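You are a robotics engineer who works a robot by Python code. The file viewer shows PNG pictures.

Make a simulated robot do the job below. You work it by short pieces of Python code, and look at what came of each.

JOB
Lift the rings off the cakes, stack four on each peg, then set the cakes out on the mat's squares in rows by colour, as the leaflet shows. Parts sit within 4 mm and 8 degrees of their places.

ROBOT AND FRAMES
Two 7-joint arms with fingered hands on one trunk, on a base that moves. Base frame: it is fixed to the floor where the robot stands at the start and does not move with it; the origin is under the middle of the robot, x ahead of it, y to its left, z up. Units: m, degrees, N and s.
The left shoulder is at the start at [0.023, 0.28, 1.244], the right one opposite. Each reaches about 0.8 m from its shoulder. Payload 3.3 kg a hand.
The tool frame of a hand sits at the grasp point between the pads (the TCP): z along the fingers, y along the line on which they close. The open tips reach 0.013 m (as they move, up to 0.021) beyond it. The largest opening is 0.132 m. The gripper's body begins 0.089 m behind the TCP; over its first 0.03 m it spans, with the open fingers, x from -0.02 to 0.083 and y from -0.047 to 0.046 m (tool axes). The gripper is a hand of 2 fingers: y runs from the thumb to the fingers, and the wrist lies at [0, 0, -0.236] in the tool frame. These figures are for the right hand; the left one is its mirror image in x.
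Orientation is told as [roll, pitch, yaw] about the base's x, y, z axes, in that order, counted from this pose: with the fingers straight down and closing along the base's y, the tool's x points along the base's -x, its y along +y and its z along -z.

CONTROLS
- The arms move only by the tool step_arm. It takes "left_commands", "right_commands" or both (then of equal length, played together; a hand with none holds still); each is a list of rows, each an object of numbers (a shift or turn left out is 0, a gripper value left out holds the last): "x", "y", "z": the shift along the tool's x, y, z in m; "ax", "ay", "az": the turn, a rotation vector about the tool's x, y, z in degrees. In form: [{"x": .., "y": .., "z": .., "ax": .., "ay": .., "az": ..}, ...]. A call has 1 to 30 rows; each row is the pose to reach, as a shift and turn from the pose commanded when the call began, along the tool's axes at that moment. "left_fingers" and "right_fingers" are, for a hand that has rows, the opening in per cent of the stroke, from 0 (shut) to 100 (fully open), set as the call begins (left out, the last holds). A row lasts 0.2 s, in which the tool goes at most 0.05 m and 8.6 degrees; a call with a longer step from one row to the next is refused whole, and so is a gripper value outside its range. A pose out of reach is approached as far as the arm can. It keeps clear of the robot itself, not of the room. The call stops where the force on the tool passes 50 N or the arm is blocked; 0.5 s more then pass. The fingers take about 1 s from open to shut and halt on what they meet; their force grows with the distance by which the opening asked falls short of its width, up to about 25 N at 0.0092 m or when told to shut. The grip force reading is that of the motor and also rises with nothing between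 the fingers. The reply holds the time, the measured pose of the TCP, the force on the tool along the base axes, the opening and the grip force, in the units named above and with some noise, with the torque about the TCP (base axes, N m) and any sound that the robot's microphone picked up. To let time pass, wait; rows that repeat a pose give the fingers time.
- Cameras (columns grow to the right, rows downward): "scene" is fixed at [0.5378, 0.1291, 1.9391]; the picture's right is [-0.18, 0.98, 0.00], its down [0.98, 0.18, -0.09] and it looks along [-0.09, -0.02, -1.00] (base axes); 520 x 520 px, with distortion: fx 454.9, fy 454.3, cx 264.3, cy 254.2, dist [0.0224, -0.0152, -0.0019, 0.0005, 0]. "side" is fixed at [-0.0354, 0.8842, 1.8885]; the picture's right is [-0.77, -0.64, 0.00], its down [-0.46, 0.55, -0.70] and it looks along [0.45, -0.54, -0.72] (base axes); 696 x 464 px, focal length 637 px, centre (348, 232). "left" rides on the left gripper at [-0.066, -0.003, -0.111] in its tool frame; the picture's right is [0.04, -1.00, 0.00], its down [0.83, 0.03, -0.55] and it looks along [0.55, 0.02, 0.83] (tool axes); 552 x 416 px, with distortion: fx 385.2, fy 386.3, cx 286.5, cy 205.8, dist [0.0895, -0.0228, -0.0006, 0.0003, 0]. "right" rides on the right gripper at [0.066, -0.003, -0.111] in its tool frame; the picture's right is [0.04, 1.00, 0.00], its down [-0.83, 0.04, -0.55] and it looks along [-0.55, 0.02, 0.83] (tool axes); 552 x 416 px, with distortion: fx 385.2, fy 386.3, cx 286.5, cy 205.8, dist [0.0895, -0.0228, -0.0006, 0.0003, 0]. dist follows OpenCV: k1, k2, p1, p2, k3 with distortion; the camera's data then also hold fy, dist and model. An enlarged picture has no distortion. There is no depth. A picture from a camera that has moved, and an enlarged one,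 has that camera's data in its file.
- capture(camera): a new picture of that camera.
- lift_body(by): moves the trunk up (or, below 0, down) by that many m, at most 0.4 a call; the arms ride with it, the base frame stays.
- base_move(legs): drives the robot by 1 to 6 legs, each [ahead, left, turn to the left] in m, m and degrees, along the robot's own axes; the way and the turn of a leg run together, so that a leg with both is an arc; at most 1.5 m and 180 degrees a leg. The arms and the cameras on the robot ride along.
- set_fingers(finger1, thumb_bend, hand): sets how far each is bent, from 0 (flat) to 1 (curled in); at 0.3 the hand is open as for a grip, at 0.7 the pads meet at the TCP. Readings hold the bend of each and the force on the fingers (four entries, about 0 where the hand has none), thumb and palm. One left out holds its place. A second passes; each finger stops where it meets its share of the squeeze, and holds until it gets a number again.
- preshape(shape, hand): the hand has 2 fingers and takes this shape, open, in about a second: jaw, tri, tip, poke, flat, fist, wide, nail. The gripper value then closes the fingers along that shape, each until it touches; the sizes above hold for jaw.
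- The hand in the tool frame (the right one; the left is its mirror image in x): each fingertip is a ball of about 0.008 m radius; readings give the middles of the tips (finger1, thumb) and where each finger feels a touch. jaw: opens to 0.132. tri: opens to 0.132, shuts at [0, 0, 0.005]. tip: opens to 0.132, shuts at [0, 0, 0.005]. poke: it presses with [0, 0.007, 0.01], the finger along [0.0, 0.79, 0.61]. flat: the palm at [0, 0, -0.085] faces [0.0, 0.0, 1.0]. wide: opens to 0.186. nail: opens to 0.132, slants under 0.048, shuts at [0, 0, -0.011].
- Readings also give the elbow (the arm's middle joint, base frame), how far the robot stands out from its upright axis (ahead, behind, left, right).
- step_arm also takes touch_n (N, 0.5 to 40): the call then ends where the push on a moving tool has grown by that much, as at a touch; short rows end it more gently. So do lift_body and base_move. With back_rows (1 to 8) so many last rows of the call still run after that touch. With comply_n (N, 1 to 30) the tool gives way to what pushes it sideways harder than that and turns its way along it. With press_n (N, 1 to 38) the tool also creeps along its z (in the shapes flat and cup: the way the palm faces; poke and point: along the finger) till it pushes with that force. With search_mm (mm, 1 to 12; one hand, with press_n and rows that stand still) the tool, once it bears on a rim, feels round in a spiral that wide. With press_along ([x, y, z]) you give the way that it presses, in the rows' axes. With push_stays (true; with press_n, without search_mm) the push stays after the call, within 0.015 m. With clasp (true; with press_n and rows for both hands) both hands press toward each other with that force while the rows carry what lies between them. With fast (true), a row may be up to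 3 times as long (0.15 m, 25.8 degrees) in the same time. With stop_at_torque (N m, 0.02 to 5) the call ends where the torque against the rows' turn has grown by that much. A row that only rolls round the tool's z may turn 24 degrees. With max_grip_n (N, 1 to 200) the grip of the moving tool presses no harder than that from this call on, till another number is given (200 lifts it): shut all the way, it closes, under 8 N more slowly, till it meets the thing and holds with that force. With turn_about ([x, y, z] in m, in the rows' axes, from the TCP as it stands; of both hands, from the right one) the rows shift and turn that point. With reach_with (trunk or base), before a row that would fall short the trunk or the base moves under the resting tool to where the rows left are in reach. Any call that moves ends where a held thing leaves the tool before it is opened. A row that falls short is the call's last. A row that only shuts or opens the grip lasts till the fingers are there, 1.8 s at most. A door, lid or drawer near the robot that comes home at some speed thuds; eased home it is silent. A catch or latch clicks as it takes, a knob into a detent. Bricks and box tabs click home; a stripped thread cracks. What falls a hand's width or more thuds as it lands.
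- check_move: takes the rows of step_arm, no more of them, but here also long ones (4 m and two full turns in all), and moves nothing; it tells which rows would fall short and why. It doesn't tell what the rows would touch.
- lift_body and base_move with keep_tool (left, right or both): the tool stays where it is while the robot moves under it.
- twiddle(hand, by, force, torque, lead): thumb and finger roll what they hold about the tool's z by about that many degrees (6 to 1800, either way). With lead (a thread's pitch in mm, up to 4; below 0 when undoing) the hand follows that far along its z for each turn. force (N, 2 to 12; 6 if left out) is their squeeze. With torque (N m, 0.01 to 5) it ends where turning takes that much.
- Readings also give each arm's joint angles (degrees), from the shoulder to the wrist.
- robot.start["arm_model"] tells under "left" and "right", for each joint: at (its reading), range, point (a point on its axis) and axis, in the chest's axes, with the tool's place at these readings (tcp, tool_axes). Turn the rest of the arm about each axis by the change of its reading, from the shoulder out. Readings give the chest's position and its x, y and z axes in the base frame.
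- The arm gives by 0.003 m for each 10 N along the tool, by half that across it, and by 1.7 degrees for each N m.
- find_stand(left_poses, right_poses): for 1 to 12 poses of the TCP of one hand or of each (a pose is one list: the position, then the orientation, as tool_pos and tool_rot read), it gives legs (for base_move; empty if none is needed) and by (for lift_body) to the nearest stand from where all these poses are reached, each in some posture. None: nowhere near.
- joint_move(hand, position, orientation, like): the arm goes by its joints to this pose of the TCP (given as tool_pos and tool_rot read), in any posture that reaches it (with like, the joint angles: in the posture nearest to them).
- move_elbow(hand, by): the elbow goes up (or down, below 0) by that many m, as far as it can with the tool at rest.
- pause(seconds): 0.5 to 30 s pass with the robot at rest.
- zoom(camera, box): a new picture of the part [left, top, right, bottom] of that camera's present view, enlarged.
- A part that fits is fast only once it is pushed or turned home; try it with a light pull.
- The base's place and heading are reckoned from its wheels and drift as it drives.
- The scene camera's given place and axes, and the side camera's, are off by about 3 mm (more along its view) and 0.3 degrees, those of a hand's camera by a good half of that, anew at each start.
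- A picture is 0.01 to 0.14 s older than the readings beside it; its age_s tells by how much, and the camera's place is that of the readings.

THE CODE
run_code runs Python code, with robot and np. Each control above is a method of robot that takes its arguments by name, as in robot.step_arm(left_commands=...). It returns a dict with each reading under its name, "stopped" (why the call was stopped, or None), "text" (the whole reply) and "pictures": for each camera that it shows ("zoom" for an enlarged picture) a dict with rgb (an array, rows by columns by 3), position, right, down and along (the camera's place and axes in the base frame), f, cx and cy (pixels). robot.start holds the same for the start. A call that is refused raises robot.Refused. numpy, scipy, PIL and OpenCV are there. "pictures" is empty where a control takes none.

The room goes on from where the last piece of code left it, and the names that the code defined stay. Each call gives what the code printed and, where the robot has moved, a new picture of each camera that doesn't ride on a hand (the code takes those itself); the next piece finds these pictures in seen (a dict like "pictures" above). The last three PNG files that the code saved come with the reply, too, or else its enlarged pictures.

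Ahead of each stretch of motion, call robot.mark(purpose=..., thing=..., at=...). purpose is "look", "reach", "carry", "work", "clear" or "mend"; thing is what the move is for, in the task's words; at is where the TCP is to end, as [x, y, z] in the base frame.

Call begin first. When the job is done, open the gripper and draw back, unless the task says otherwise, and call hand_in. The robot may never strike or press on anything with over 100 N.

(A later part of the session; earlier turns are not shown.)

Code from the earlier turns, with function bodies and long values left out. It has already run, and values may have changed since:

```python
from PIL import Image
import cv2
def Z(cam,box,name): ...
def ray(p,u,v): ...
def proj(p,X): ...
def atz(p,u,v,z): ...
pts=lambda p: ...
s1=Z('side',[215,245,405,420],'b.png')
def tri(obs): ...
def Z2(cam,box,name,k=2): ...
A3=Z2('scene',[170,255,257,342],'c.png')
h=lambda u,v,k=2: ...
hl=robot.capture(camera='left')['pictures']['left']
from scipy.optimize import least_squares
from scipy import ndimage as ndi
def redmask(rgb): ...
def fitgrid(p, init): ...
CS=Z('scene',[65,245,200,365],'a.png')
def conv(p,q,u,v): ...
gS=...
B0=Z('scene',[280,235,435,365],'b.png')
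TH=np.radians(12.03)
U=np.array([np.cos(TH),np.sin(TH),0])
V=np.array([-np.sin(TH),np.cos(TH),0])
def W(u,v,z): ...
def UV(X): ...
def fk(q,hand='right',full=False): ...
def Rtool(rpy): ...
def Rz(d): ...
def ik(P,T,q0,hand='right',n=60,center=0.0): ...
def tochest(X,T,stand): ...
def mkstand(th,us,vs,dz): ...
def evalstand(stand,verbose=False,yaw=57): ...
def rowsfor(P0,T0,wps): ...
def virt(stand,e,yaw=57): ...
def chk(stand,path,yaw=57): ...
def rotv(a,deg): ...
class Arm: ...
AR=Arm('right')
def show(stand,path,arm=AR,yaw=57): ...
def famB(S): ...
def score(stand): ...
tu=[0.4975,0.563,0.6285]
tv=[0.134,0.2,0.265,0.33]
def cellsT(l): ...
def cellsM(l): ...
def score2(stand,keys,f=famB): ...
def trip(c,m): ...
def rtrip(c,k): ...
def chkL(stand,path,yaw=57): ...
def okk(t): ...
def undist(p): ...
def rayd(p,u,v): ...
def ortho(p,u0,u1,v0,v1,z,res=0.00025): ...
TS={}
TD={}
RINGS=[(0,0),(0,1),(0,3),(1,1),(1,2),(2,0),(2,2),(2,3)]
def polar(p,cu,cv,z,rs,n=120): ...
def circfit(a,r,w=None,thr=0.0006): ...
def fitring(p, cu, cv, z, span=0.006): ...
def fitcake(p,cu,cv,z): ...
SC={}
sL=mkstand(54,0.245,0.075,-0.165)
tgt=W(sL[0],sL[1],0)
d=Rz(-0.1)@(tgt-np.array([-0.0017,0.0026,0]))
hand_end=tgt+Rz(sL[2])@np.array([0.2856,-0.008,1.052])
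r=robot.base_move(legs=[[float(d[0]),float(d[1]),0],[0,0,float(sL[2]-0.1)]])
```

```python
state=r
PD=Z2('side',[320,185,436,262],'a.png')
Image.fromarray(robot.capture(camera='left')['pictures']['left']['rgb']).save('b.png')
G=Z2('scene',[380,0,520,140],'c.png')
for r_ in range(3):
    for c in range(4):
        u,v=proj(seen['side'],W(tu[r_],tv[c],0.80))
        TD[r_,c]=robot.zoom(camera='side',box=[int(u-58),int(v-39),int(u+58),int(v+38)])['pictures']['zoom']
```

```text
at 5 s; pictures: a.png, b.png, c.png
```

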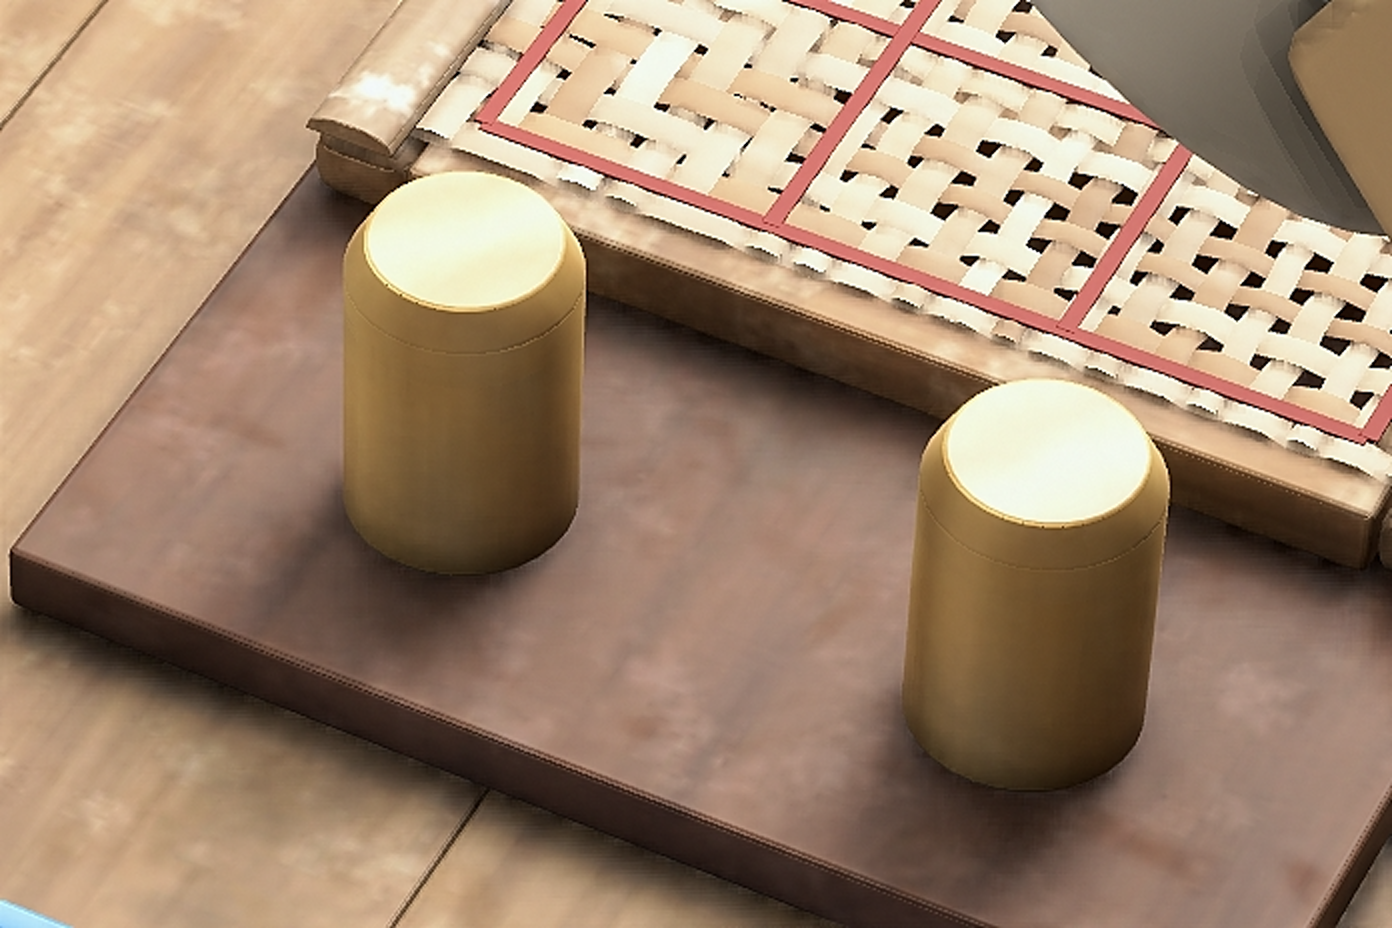

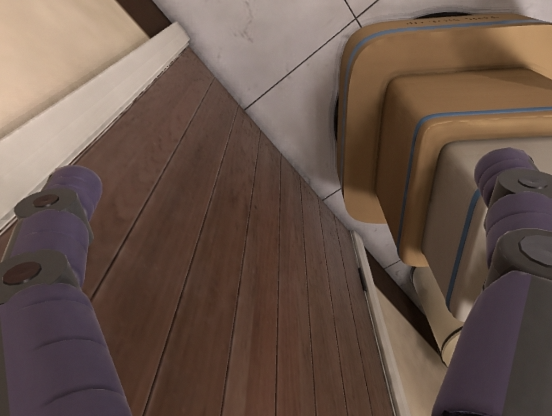

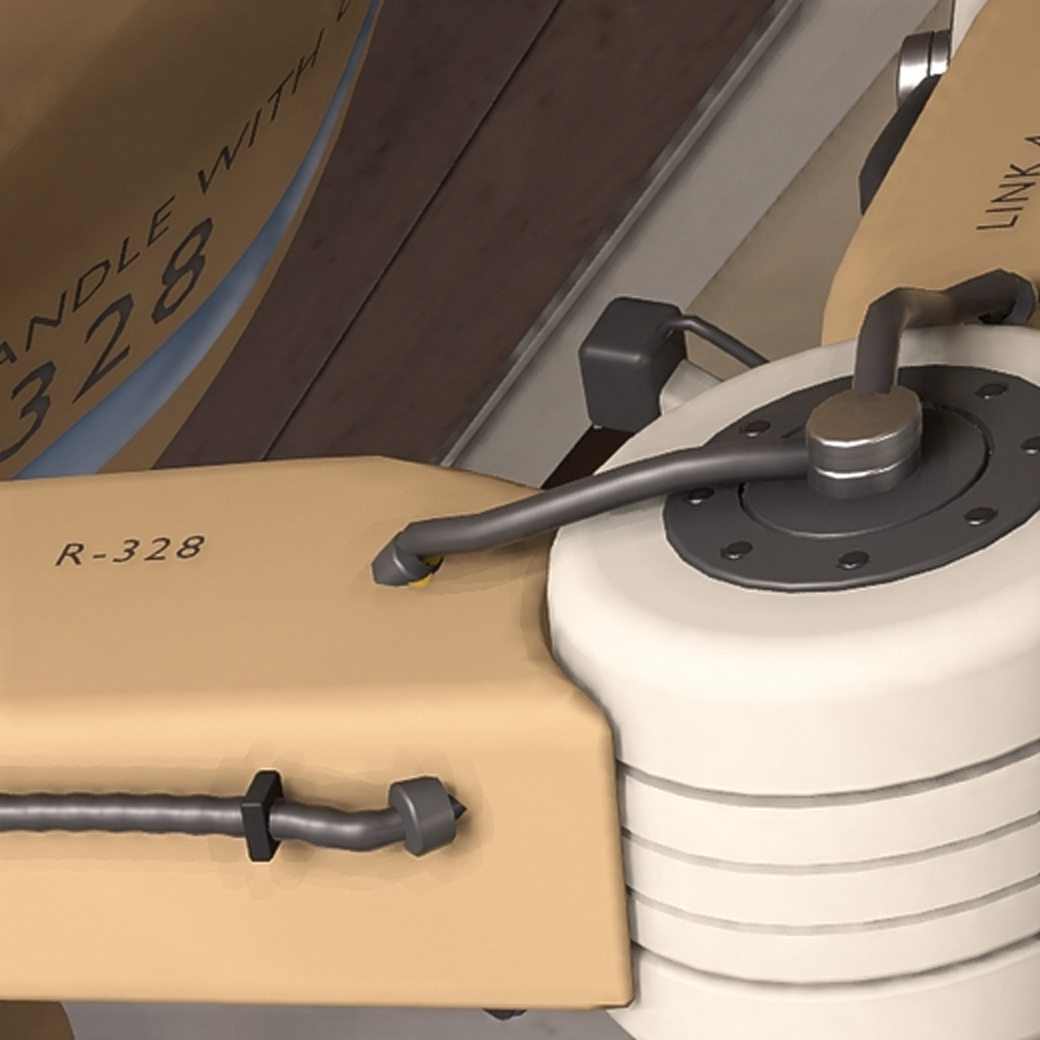

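```python
Pt=W(0.55,0.18,1.115)
robot.mark(purpose='reach',thing='ring on the pink cake in the middle of the tray',at=[float(x) for x in W(0.55,0.18,0.95)])
try:
    r=robot.joint_move(hand='right',position=[float(x) for x in Pt],orientation=[0,0,57],like=[-5,134,8,114,-69,39,46])
    print(r['text'])
except robot.Refused as e: print('refused',e)
```

```text
time_s: 9.3
left_tool_pos: [-0.2691, 0.688, 0.9946]
left_tool_rot: [0.0, 0.1, 67.6]
left_contact_force: [-0.6, -0.5, -0.1]
left_ft_torque: [-0.01, 0.01, 0.01]
left_finger_gap: 0.1316
left_gripper_force: 0.0
left_shape: jaw
left_bend: [0.3, 0.3]
left_finger forces: [0.0, 0.0, 0.0, 0.0, 0.1, 0.0]
left_fingertips: [[0.0, 0.074, 0.0048], [-0.0001, -0.0751, 0.0045]]
left_joint angles: [-38.3, 137.3, 23.6, 113.8, -52.3, 21.9, -122.8]
left_elbow: [-0.4069, 0.5601, 1.3983]
right_tool_pos: [0.5008, 0.2907, 1.1154]
right_tool_rot: [-0.1, 0.1, 56.8]
right_contact_force: [0.3, 0.3, 0.0]
right_ft_torque: [-0.01, -0.01, -0.02]
right_finger_gap: 0.1319
right_gripper_force: 0.0
right_shape: jaw
right_bend: [0.3, 0.3]
right_finger forces: [0.0, 0.0, 0.1, 0.1, 0.0, 0.0]
right_fingertips: [[-0.0001, 0.0738, 0.0053], [-0.0001, -0.0736, 0.0048]]
right_joint angles: [-1.5, 133.0, 5.2, 115.4, -69.9, 38.9, 46.4]
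right_elbow: [0.4327, 0.0836, 1.4439]
trunk travel left (down, up): [-0.525, 0.236]
robot x, y, heading: [-0.0432, 0.2117, 67.6]
stands out: [0.444, 0.298, 0.545, 0.566]
chest position: [-0.0393, 0.2201, 1.2444]
chest axes: [[0.3798, 0.9249, -0.0172], [-0.9251, 0.3798, 0.0003], [0.0068, 0.0158, 0.9999]]
at 9 s; pictures: scene, side
```

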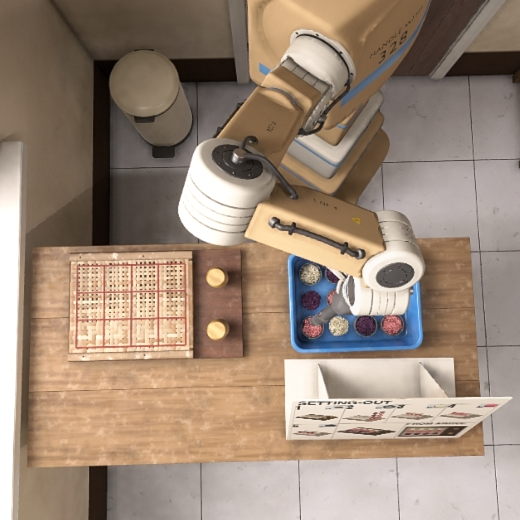

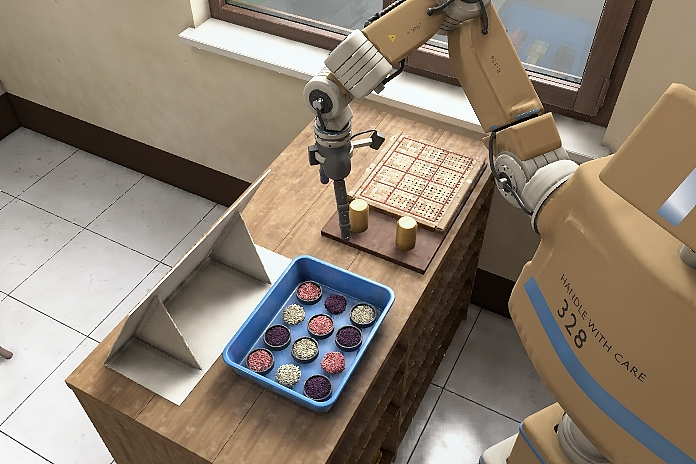

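```python
LOG=[]
def snap(tag):
    r=robot.capture(camera='right');p=undist(r['pictures']['right']);p['tag']=tag;LOG.append(p);return p
H1=snap('high');MD=Z('side',[345,125,495,235],'c.png')
r=robot.lift_body(by=-0.165);state=r
def brief(r):
    print('stopped',r['stopped'],'| uv',UV(np.array(r['right_tool_pos'])),'rot',r['right_tool_rot'],'F',r['right_contact_force'],'gap',r['right_finger_gap'],'grip',r['right_gripper_force'],'q',r['right_joint angles'])
brief(r);print(r['chest position'],r['left_tool_pos'])
H2=snap('mid')
Image.fromarray(cv2.resize(H1['rgb'],None,fx=2,fy=2,interpolation=cv2.INTER_CUBIC)).save('a.png')
Image.fromarray(cv2.resize(H2['rgb'],None,fx=2,fy=2,interpolation=cv2.INTER_CUBIC)).save('b.png')
print(robot.capture(camera='right').keys())
```

```text
stopped None | uv [0.5504 0.1799 0.9499] rot [-0.1, 0.1, 56.8] F [0.6, 0.4, 0.3] gap 0.1319 grip 0.0 q [4.7, 131.1, 5.3, 117.4, -72.9, 38.5, 46.0]
[-0.0346, 0.2307, 1.0779] [-0.2685, 0.688, 0.8297]
dict_keys(['stopped', 'text', 'taken', 'pictures'])
at 12 s; pictures: scene, side, c.png, a.png, b.png
```

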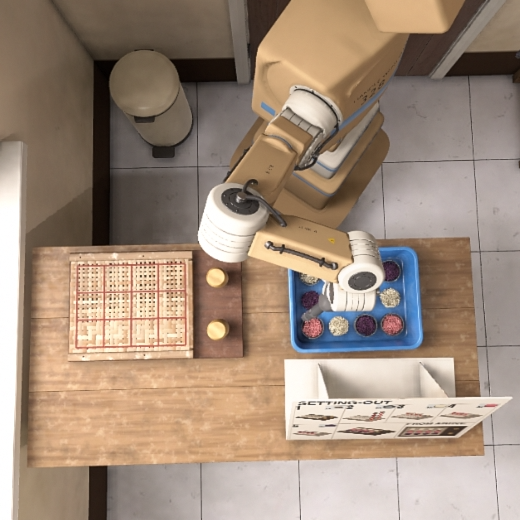

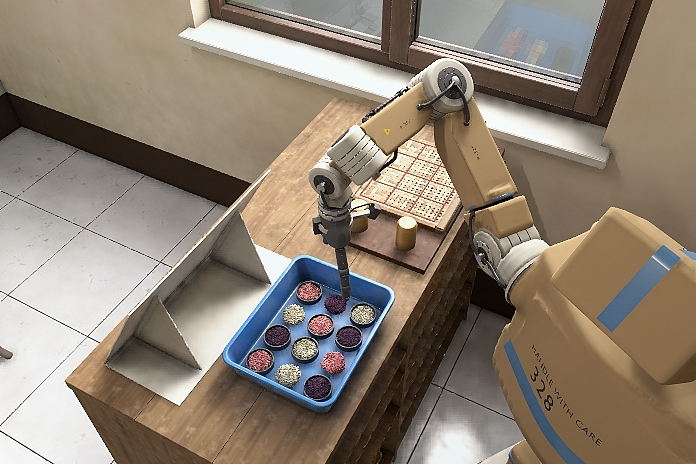

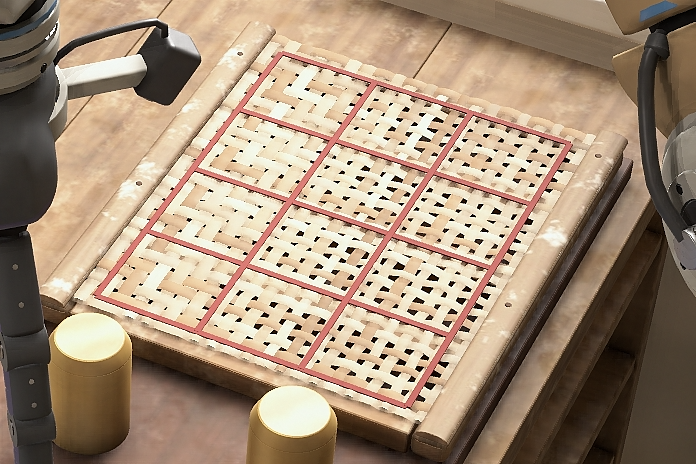

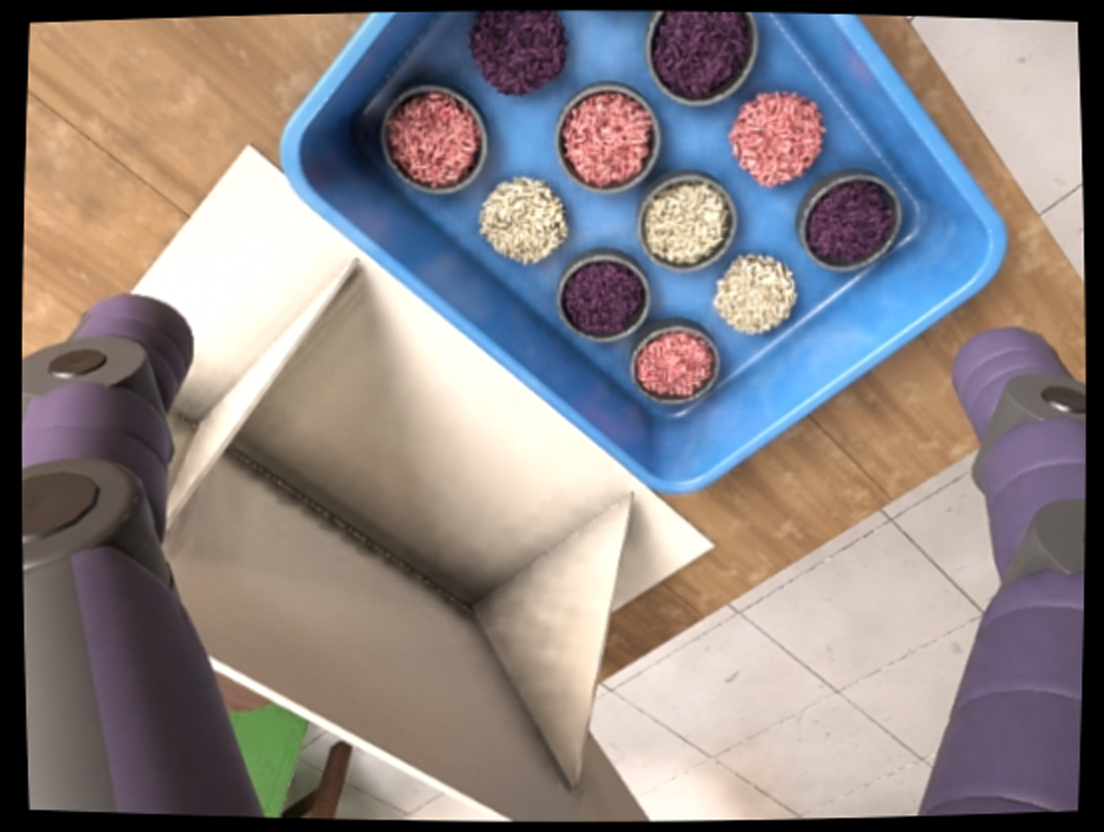

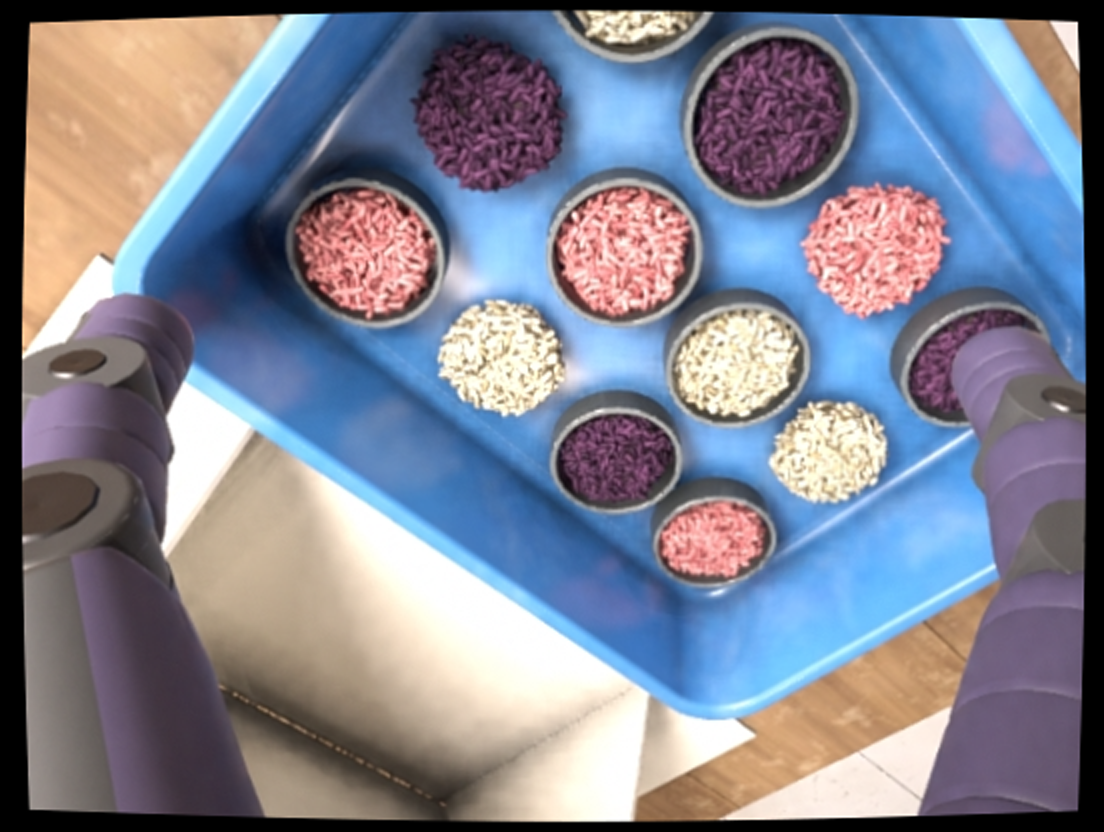

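```python
def ringobs(p,cells,z=0.804,off=(0,0),span=0.009):
    o={}
    for c in cells:
        try:
            f=fitring(p,SC[c][0]+off[0],SC[c][1]+off[1],z,span)
            o[c]=f
        except Exception as e: print(c,e)
    return o
for p,cells in [(H1,[(1,1),(1,2),(2,0),(2,2),(2,3),(0,3)]),(H2,[(0,1),(1,1),(1,2),(2,0),(2,2),(2,3)])]:
  for z in [0.800,0.804]:
    o=ringobs(p,cells,z)
    print(p['tag'],z)
    for c,f in o.items(): print('  ',c,f[:2]-SC[c][:2],f[2:])
```

```text
high 0.8
   (1, 1) [-0.0015  0.0025] [0.0235 0.125  0.    ]
   (1, 2) [-0.001   0.0015] [0.0236 0.1333 0.0001]
   (2, 0) [ 0.0034 -0.0044] [0.0303 0.1917 0.0001]
   (2, 2) [ 0.     -0.0001] [0.0235 0.1167 0.    ]
   (2, 3) [-0.      0.0002] [0.0235 0.1417 0.0001]
   (0, 3) [-0.0069  0.0061] [0.0277 0.1833 0.0003]
high 0.804
   (1, 1) [-0.0018  0.0012] [0.0246 0.0917 0.0002]
   (1, 2) [ 0.0014 -0.001 ] [0.0235 0.1333 0.    ]
   (2, 0) [-0.0013 -0.0052] [0.0304 0.2417 0.    ]
   (2, 2) [-0.0026  0.0032] [0.0235 0.2333 0.0001]
   (2, 3) [-0.      0.0002] [0.0235 0.2083 0.    ]
   (0, 3) [-0.0015  0.0169] [0.0267 0.5417 0.0003]
mid 0.8
   (0, 1) [0.0016 0.0079] [0.0249 0.1833 0.0003]
   (1, 1) [-0.0021  0.0005] [0.026  0.175  0.0002]
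   (1, 2) [0.0155 0.0076] [0.0257 0.2667 0.0002]
   (2, 0) [-0.004   0.0006] [0.0271 0.1667 0.0002]
   (2, 2) [ 0.0026 -0.0027] [0.0235 0.2083 0.    ]
   (2, 3) [0.0004 0.0015] [0.0235 0.225  0.    ]
mid 0.804
   (0, 1) [0.0023 0.0086] [0.0263 0.1417 0.0003]
   (1, 1) [0.0008 0.0024] [0.0264 0.2083 0.0003]
   (1, 2) [0.0094 0.001 ] [0.0268 0.1667 0.0002]
   (2, 0) [0.004  0.0032] [0.0289 0.2583 0.0002]
   (2, 2) [0.0069 0.0005] [0.0252 0.2083 0.0002]
   (2, 3) [-0.0043  0.0103] [0.0272 0.25   0.0002]
at 12 s; pictures: none, as the robot has not moved
```

```python
I2={(1,1):(625,252),(2,0):(365,255),(0,1):(770,120),(1,2):(740,365),(2,2):(617,459),(2,3):(714,541)}
I1={(1,1):(607,137),(2,0):(435,140),(1,2):(687,222),(2,2):(603,297),(2,3):(675,366),(0,3):(851,222)}
def simfit(A,B):
    # B = s R A + t
    a=A[:,0]+1j*A[:,1];b=B[:,0]+1j*B[:,1];am,bm=a.mean(),b.mean()
    k=((b-bm)*np.conj(a-am)).sum()/(abs(a-am)**2).sum();res=b-bm-k*(a-am)
    return abs(k),np.degrees(np.angle(k)),am,bm,np.abs(res).max()
for p,I in [(H1,I1),(H2,I2)]:
  for z in [0.804]:
    A=[];B=[]
    for c,q in I.items():
        x=UV(atz(p,*h(*q),z));f=fitring(p,x[0],x[1],z,0.004);print(c,f[:2]-SC[c][:2],f[2:]);A.append(SC[c][:2]);B.append(f[:2])
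    s=simfit(np.array(A),np.array(B));print(s,'z true',p['position'][2]-(p['position'][2]-z)/s[0])
```

```text
(1, 1) [0.001  0.0234] [0.0267 1.     0.0001]
(2, 0) [0.002  0.0259] [0.0267 1.     0.0002]
(1, 2) [-0.0008  0.0225] [0.0267 1.     0.0002]
(2, 2) [-0.0015  0.0244] [0.0267 1.     0.0002]
(2, 3) [-0.0033  0.0236] [0.0268 1.     0.0002]
(0, 3) [-0.0017  0.0202] [0.0266 1.     0.0002]
(np.float64(0.9890895537991115), np.float64(1.53754375609498), np.complex128(0.583704736430896+0.2515802266069366j), np.complex128(0.5829773325231841+0.27491466588895935j), np.float64(0.00014021243960459228)) z true 0.7993538282533034
(1, 1) [-0.0007  0.0233] [0.0265 1.     0.0002]
(2, 0) [-0.0001  0.0263] [0.0265 1.     0.0002]
(0, 1) [0.0008 0.0216] [0.0264 1.     0.0001]
(1, 2) [-0.0025  0.0216] [0.0266 1.     0.0002]
(2, 2) [-0.0035  0.0239] [0.0264 0.9917 0.0003]
(2, 3) [-0.0056  0.0223] [0.0265 0.9417 0.0002]
(np.float64(0.9803213094047547), np.float64(1.6012174071248002), np.complex128(0.5840202809358644+0.2297042576887927j), np.complex128(0.5820868435894153+0.25285823610607805j), np.float64(0.00032385076966129226)) z true 0.7988290110102645
at 12 s; pictures: none, as the robot has not moved
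```

```python
ZR=0.799
# map -> arm frame (both in table axes)
MAP=dict(k=np.exp(1j*np.radians(1.57))*1.003,a=0.584+0.23j,b=0j)
def calib(p,I,z=ZR):
    A=[];B=[]
    for c,q in I.items():
        x=UV(atz(p,*h(*q),z));f=fitring(p,x[0],x[1],z,0.004);A.append(SC[c][:2]);B.append(f[:2])
    return simfit(np.array(A),np.array(B))
for p,I in [(H1,I1),(H2,I2)]:
    s=calib(p,I);k=s[0]*np.exp(1j*np.radians(s[1]));print(s[0],s[1],s[3]+k*(MAP['a']-s[2]))
MAP['b']=s[3]+k*(MAP['a']-s[2])
def M(u,v):
    w=MAP['b']+MAP['k']*(u+1j*v-MAP['a']);return np.array([w.real,w.imag])
def dyaw(): return np.degrees(np.angle(MAP['k']))
def cur(): return UV(np.array(state['right_tool_pos'])),state['right_tool_rot'][2]
def smooth(pts,rad=0.04):
    pts=[np.array(p,float) for p in pts];out=[pts[0]]
    for i in range(1,len(pts)-1):
        a,b,c=pts[i-1:i+2];la,lc=np.linalg.norm((b-a)[:3]),np.linalg.norm((c-b)[:3])
        if la<1e-6 or lc<1e-6: continue
        ri=rad[i-1] if hasattr(rad,'__len__') else rad
        p0=b+(a-b)*min(ri/la,0.5 if i>1 else 0.9);p2=b+(c-b)*min(ri/lc,0.5 if i<len(pts)-2 else 0.9)
        for t in np.linspace(0,1,12): out.append((1-t)**2*p0+2*t*(1-t)*b+t*t*p2)
    out.append(pts[-1]);return np.array(out)
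def mkrows(wps,vmax=0.04,rad=0.04,hold=0,v0=0.012,v1=0.006,acc=0.012,tail=0):
    # wps: (u,v,z,yaw) in the arm frame
    c,y=cur();pts=smooth([np.r_[c,y]]+list(wps),rad)
    d=np.diff(pts,axis=0);seg=np.maximum(np.linalg.norm(d[:,:3],axis=1),abs(d[:,3])*vmax/14)+1e-9
    s=np.r_[0,np.cumsum(seg)];L=s[-1]
    for n in range(1,31-hold-tail):
        v=np.minimum(np.minimum(v0+acc*np.arange(n),v1+acc*np.arange(n)[::-1]),vmax)
        if v.sum()>=L:break
    ss=np.cumsum(v)/v.sum()*L
    Q=np.stack([np.interp(ss,s,pts[:,i]) for i in range(4)],1)
    P0=np.array(state['right_tool_pos']);T0=Rtool(state['right_tool_rot'])
    rows=rowsfor(P0,T0,[(W(*q[:3]),Rtool([0,0,q[3]])) for q in Q])
    return [dict(x=0.,y=0.,z=0.)]*hold+rows+[rows[-1]]*tail
def step(rows,fingers=None,check=True,**kw):
    global state
    if check:
        t=robot.check_move(right_commands=rows)['text']
        if not t.startswith('every'): raise RuntimeError(t)
    if fingers is not None: kw['right_fingers']=float(fingers)
    state=robot.step_arm(right_commands=rows,**kw);brief(state)
    for k in state:
        if 'sound' in k: print(k,state[k])
    return state
def mark(purpose,thing,q): robot.mark(purpose=purpose,thing=thing,at=[round(float(x),4) for x in W(*q[:3])])
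t=M(*SC[1,1][:2]);YAW=57+dyaw()
mark('reach','ring on the pink cake in the middle of the tray',(*t,0.802))
step(mkrows([(*t,0.875,YAW)],vmax=0.025),fingers=52)
print(state['right_fingertips'],state['right_bend'])
H3=snap('hover11')
Image.fromarray(cv2.resize(H3['rgb'],None,fx=2,fy=2,interpolation=cv2.INTER_CUBIC)).save('a.png')
FS=Z2('side',[270,230,400,350],'b.png')
```

```text
1.0008357447624725 1.5361782267041801 (0.5847703136812032+0.25503715396768634j)
0.9992832045790219 1.6010402243557518 (0.5835634414254433+0.2555117833704948j)
stopped None | uv [0.5628 0.2221 0.8741] rot [0.4, 0.0, 58.5] F [0.3, 0.3, 0.0] gap 0.0687 grip 0.0 q [-14.0, 128.3, 10.4, 116.1, -62.0, 27.1, 52.0]
[[-0.0003, 0.0382, 0.0042], [-0.0003, -0.0454, 0.0048]] [0.52, 0.47]
at 14 s; pictures: scene, side, a.png, b.png
```

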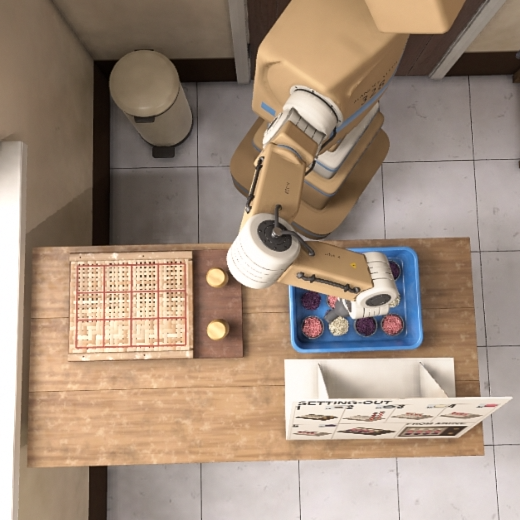

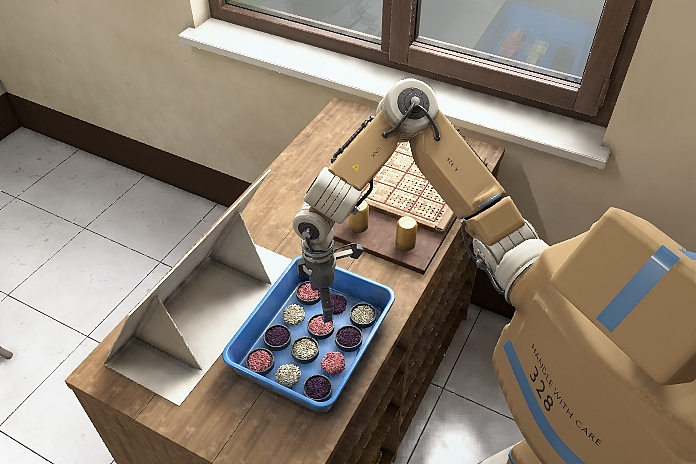

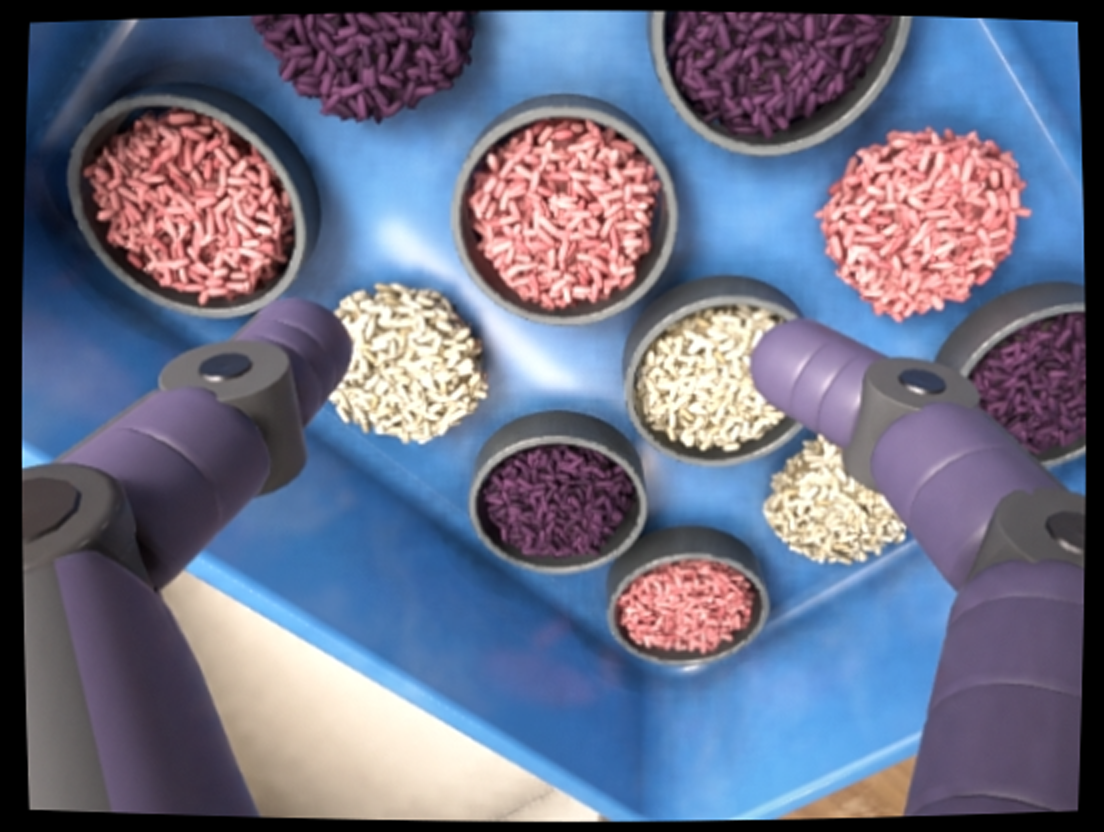

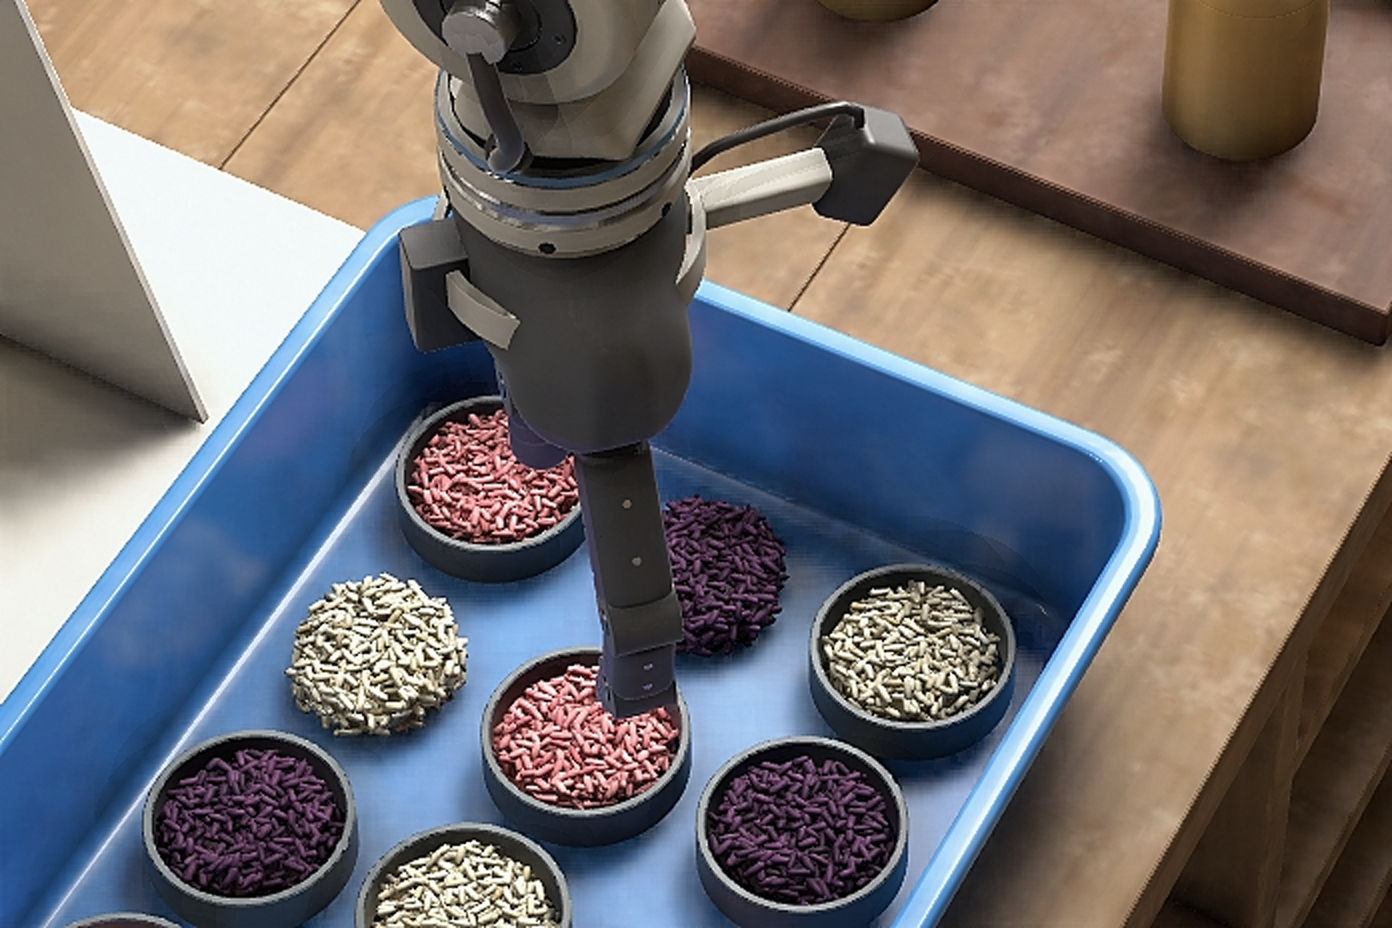

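```python
def totool(p,st):
    P=np.array(st['right_tool_pos']);T=Rtool(st['right_tool_rot']);q=dict(p)
    q['position']=T.T@(p['position']-P)
    for k in('right','down','along'):q[k]=T.T@p[k]
    return q
H3t=totool(H3,state);print({k:H3t[k] for k in('position','right','down','along')})
def atx(p,u,v,x):
    d=ray(p,u,v);return p['position']+d*(x-p['position'][0])/d[0]
for x in [0.010,0.013]:
    print(x,'half: thumb dist',atx(H3t,*h(225,367),x),'mid',atx(H3t,*h(42,503),x),'| finger dist',atx(H3t,*h(920,381),x),'mid',atx(H3t,*h(1080,532),x))
    print(x,'open: thumb dist',atx(H3t,*h(76,364),x),'mid',atx(H3t,*h(38,503),x),'| finger dist',atx(H3t,*h(1068,400),x))
im=cv2.resize(H3['rgb'],None,fx=2,fy=2,interpolation=cv2.INTER_CUBIC)
for tp in state['right_fingertips']:
    q=proj(H3t,tp);rr=0.008*H3t['f']/((np.array(tp)-H3t['position'])@H3t['along'])
    cv2.circle(im,(int(q[0]*2+.5),int(q[1]*2+.5)),int(rr*2),(0,255,0),1)
Image.fromarray(im).save('a.png')
FS2=Z2('scene',[295,265,382,352],'b.png')
FL=Z2('right',[0,120,220,300],'c.png')
A=[];B=[]
for c in [(1,1),(2,0),(2,2),(2,3),(1,2)]:
    f=fitring(H3,*M(*SC[c][:2]),ZR,0.004);print(c,f[:2]-M(*SC[c][:2]),f[2:]);A.append(SC[c][:2]);B.append(f[:2])
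print(simfit(np.array(A),np.array(B)))
```

```text
{'position': array([ 0.067 , -0.0017, -0.1112]), 'right': array([0.0405, 0.9992, 0.0016]), 'down': array([-0.8332,  0.0348, -0.5519]), 'along': array([-0.5514,  0.0211,  0.8339])}
0.01 half: thumb dist [ 0.01   -0.049  -0.0165] mid [ 0.01   -0.0575 -0.0467] | finger dist [ 0.01    0.0518 -0.0135] mid [ 0.01    0.0578 -0.046 ]
0.01 open: thumb dist [ 0.01   -0.0696 -0.0172] mid [ 0.01   -0.058  -0.0467] | finger dist [ 0.01    0.0719 -0.0174]
0.013 half: thumb dist [ 0.013  -0.0466 -0.0215] mid [ 0.013  -0.0546 -0.0501] | finger dist [ 0.013   0.049  -0.0186] mid [ 0.013   0.0547 -0.0494]
0.013 open: thumb dist [ 0.013  -0.066  -0.0221] mid [ 0.013  -0.055  -0.0501] | finger dist [ 0.013   0.0681 -0.0223]
(1, 1) [ 0.0009 -0.0001] [0.0271 1.     0.0001]
(2, 0) [0.0006 0.0002] [0.027  1.     0.0001]
(2, 2) [ 0.0007 -0.0003] [0.027  1.     0.0002]
(2, 3) [ 0.0006 -0.0006] [0.027  1.     0.0002]
(1, 2) [ 0.0009 -0.0004] [0.0271 0.7917 0.0002]
(np.float64(0.9993326515148153), np.float64(1.5872927392472538), np.complex128(0.6014892639676667+0.2364349603486182j), np.complex128(0.6016578010833289+0.26220543024601767j), np.float64(9.085387539393722e-05))
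at 14 s; pictures: a.png, b.png, c.png
```

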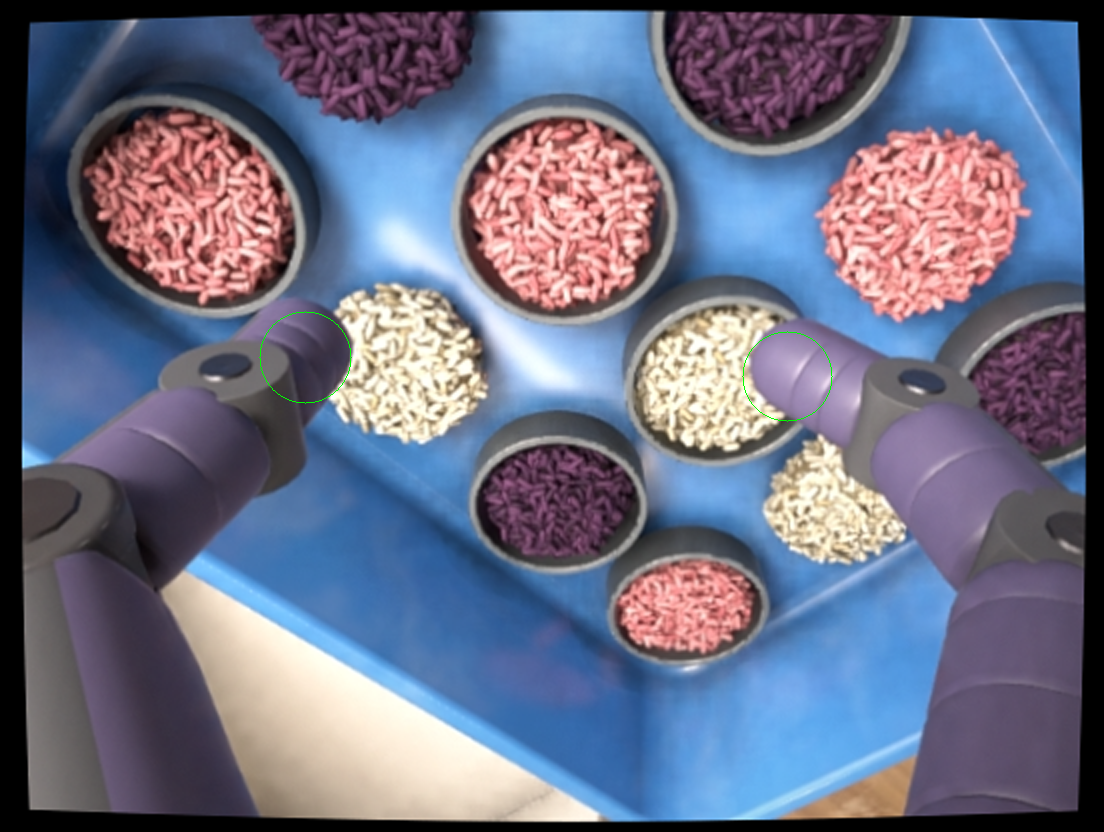

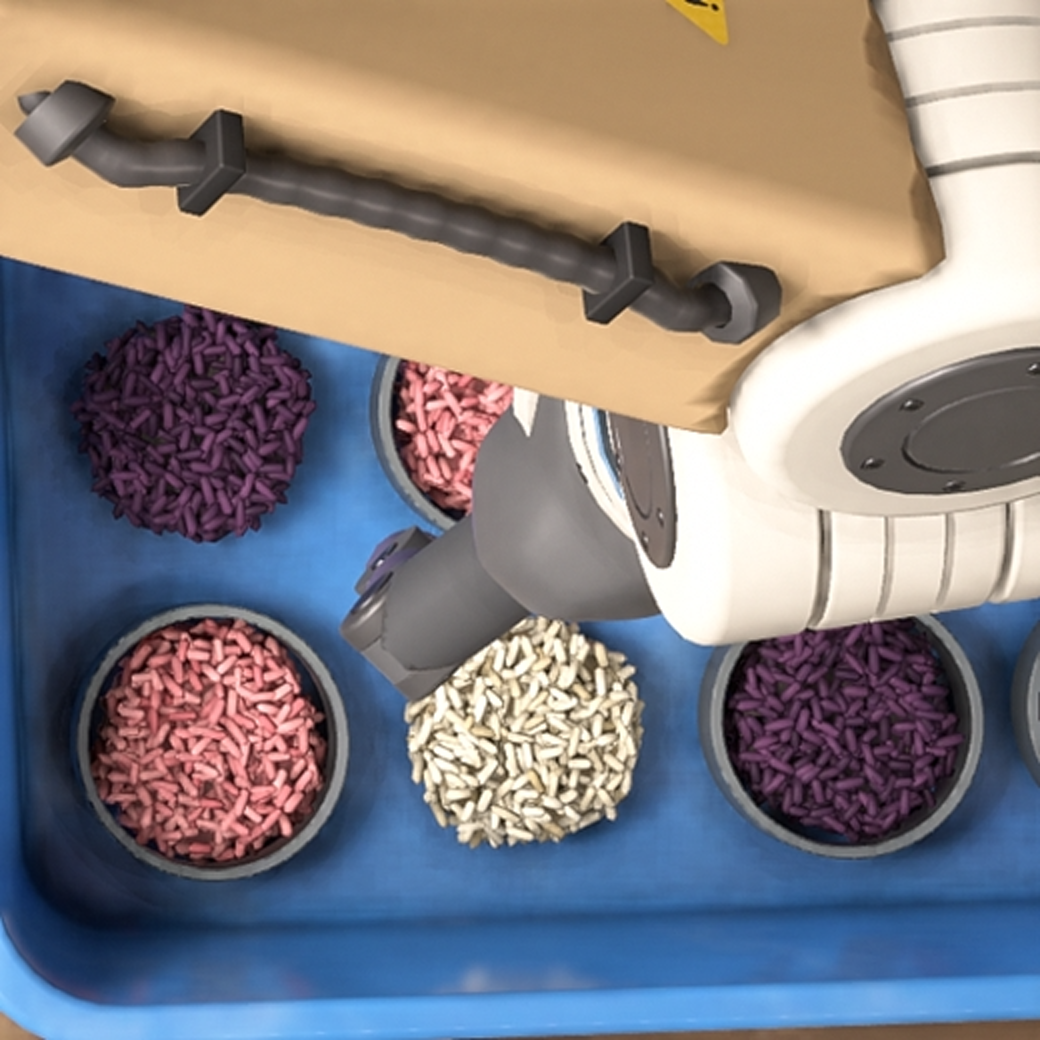

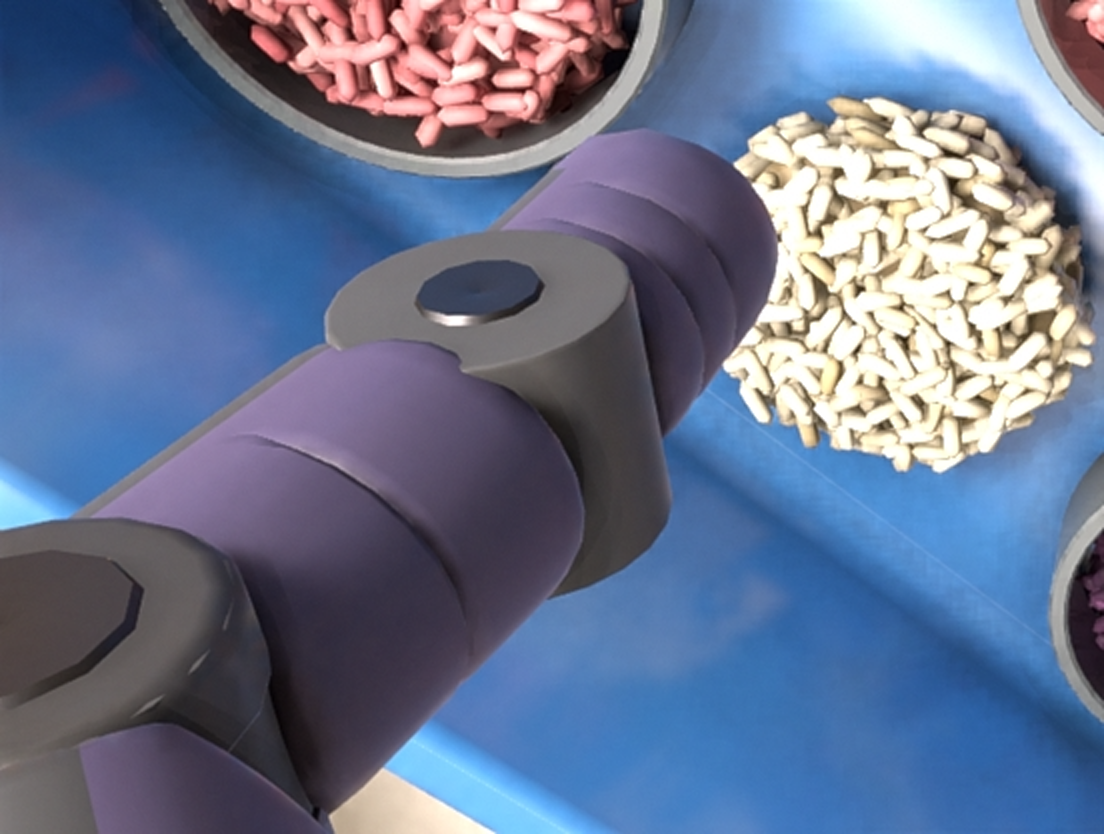

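```python
MAP['b']+=0.0007-0.0002j
def ydir(yaw):
    a=np.radians(yaw+90)-TH;return np.array([np.cos(a),np.sin(a)])
t=M(*SC[1,1][:2])+0.003*ydir(YAW)
mark('reach','ring on the pink cake in the middle of the tray',(*t,0.799))
step(mkrows([(*t,0.85,YAW),(*t,0.795,YAW)],vmax=0.005,v0=0.005,v1=0.003),touch_n=3)
print(state['text'])
H4=snap('down11')
Image.fromarray(cv2.resize(H4['rgb'],None,fx=2,fy=2,interpolation=cv2.INTER_CUBIC)).save('a.png')
FS=Z2('side',[265,280,381,357],'b.png')
```

```text
stopped stopped in row 17 (right hand): the force on the tool changed by as much as was asked; the commanded pose now lies on the row's line, as far along as the tool got | uv [0.5616 0.2233 0.7983] rot [0.0, -0.1, 59.0] F [-0.5, -0.1, 1.0] gap 0.0692 grip 0.0 q [-27.3, 124.7, 10.5, 117.1, -54.2, 14.6, 53.6]
time_s: 17.7
left_tool_pos: [-0.2675, 0.6881, 0.8298]
left_tool_rot: [0.0, 0.1, 67.6]
left_contact_force: [0.1, 0.2, -0.7]
left_ft_torque: [0.01, 0.01, -0.01]
left_finger_gap: 0.1316
left_gripper_force: 0.0
left_shape: jaw
left_bend: [0.3, 0.3]
left_finger forces: [0.0, 0.1, 0.0, 0.0, 0.0, 0.0]
left_fingertips: [[0.0, 0.074, 0.0048], [-0.0001, -0.0751, 0.0045]]
left_joint angles: [-29.7, 143.2, 12.5, 117.7, -41.1, 22.7, -119.2]
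left_elbow: [-0.3874, 0.5631, 1.2591]
right_tool_pos: [0.5027, 0.3354, 0.7983]
right_tool_rot: [0.0, -0.1, 59.0]
right_contact_force: [-0.5, -0.1, 1.0]
right_ft_torque: [-0.01, -0.01, -0.03]
right_finger_gap: 0.0692
right_gripper_force: 0.0
right_shape: jaw
right_bend: [0.49, 0.49]
right_finger forces: [0.0, 0.0, 0.1, 0.0, 0.0, 0.1]
right_fingertips: [[-0.0004, 0.0422, 0.005], [-0.0003, -0.0424, 0.0054]]
right_joint angles: [-27.3, 124.7, 10.5, 117.1, -54.2, 14.6, 53.6]
right_elbow: [0.4944, 0.1539, 1.2077]
right joints allow a turn about the tool's z of: [120.0, -230.0]
trunk travel left (down, up): [-0.361, 0.4]
robot x, y, heading: [-0.0432, 0.2117, 67.6]
stands out: [0.444, 0.298, 0.523, 0.593]
chest position: [-0.0343, 0.2312, 1.0778]
chest axes: [[0.3788, 0.9225, -0.074], [-0.9251, 0.3798, 0.0004], [0.0285, 0.0683, 0.9973]]
stopped in row 17 (right hand): the force on the tool changed by as much as was asked; the commanded pose now lies on the row's line, as far along as the tool got
at 18 s; pictures: scene, side, a.png, b.png
```

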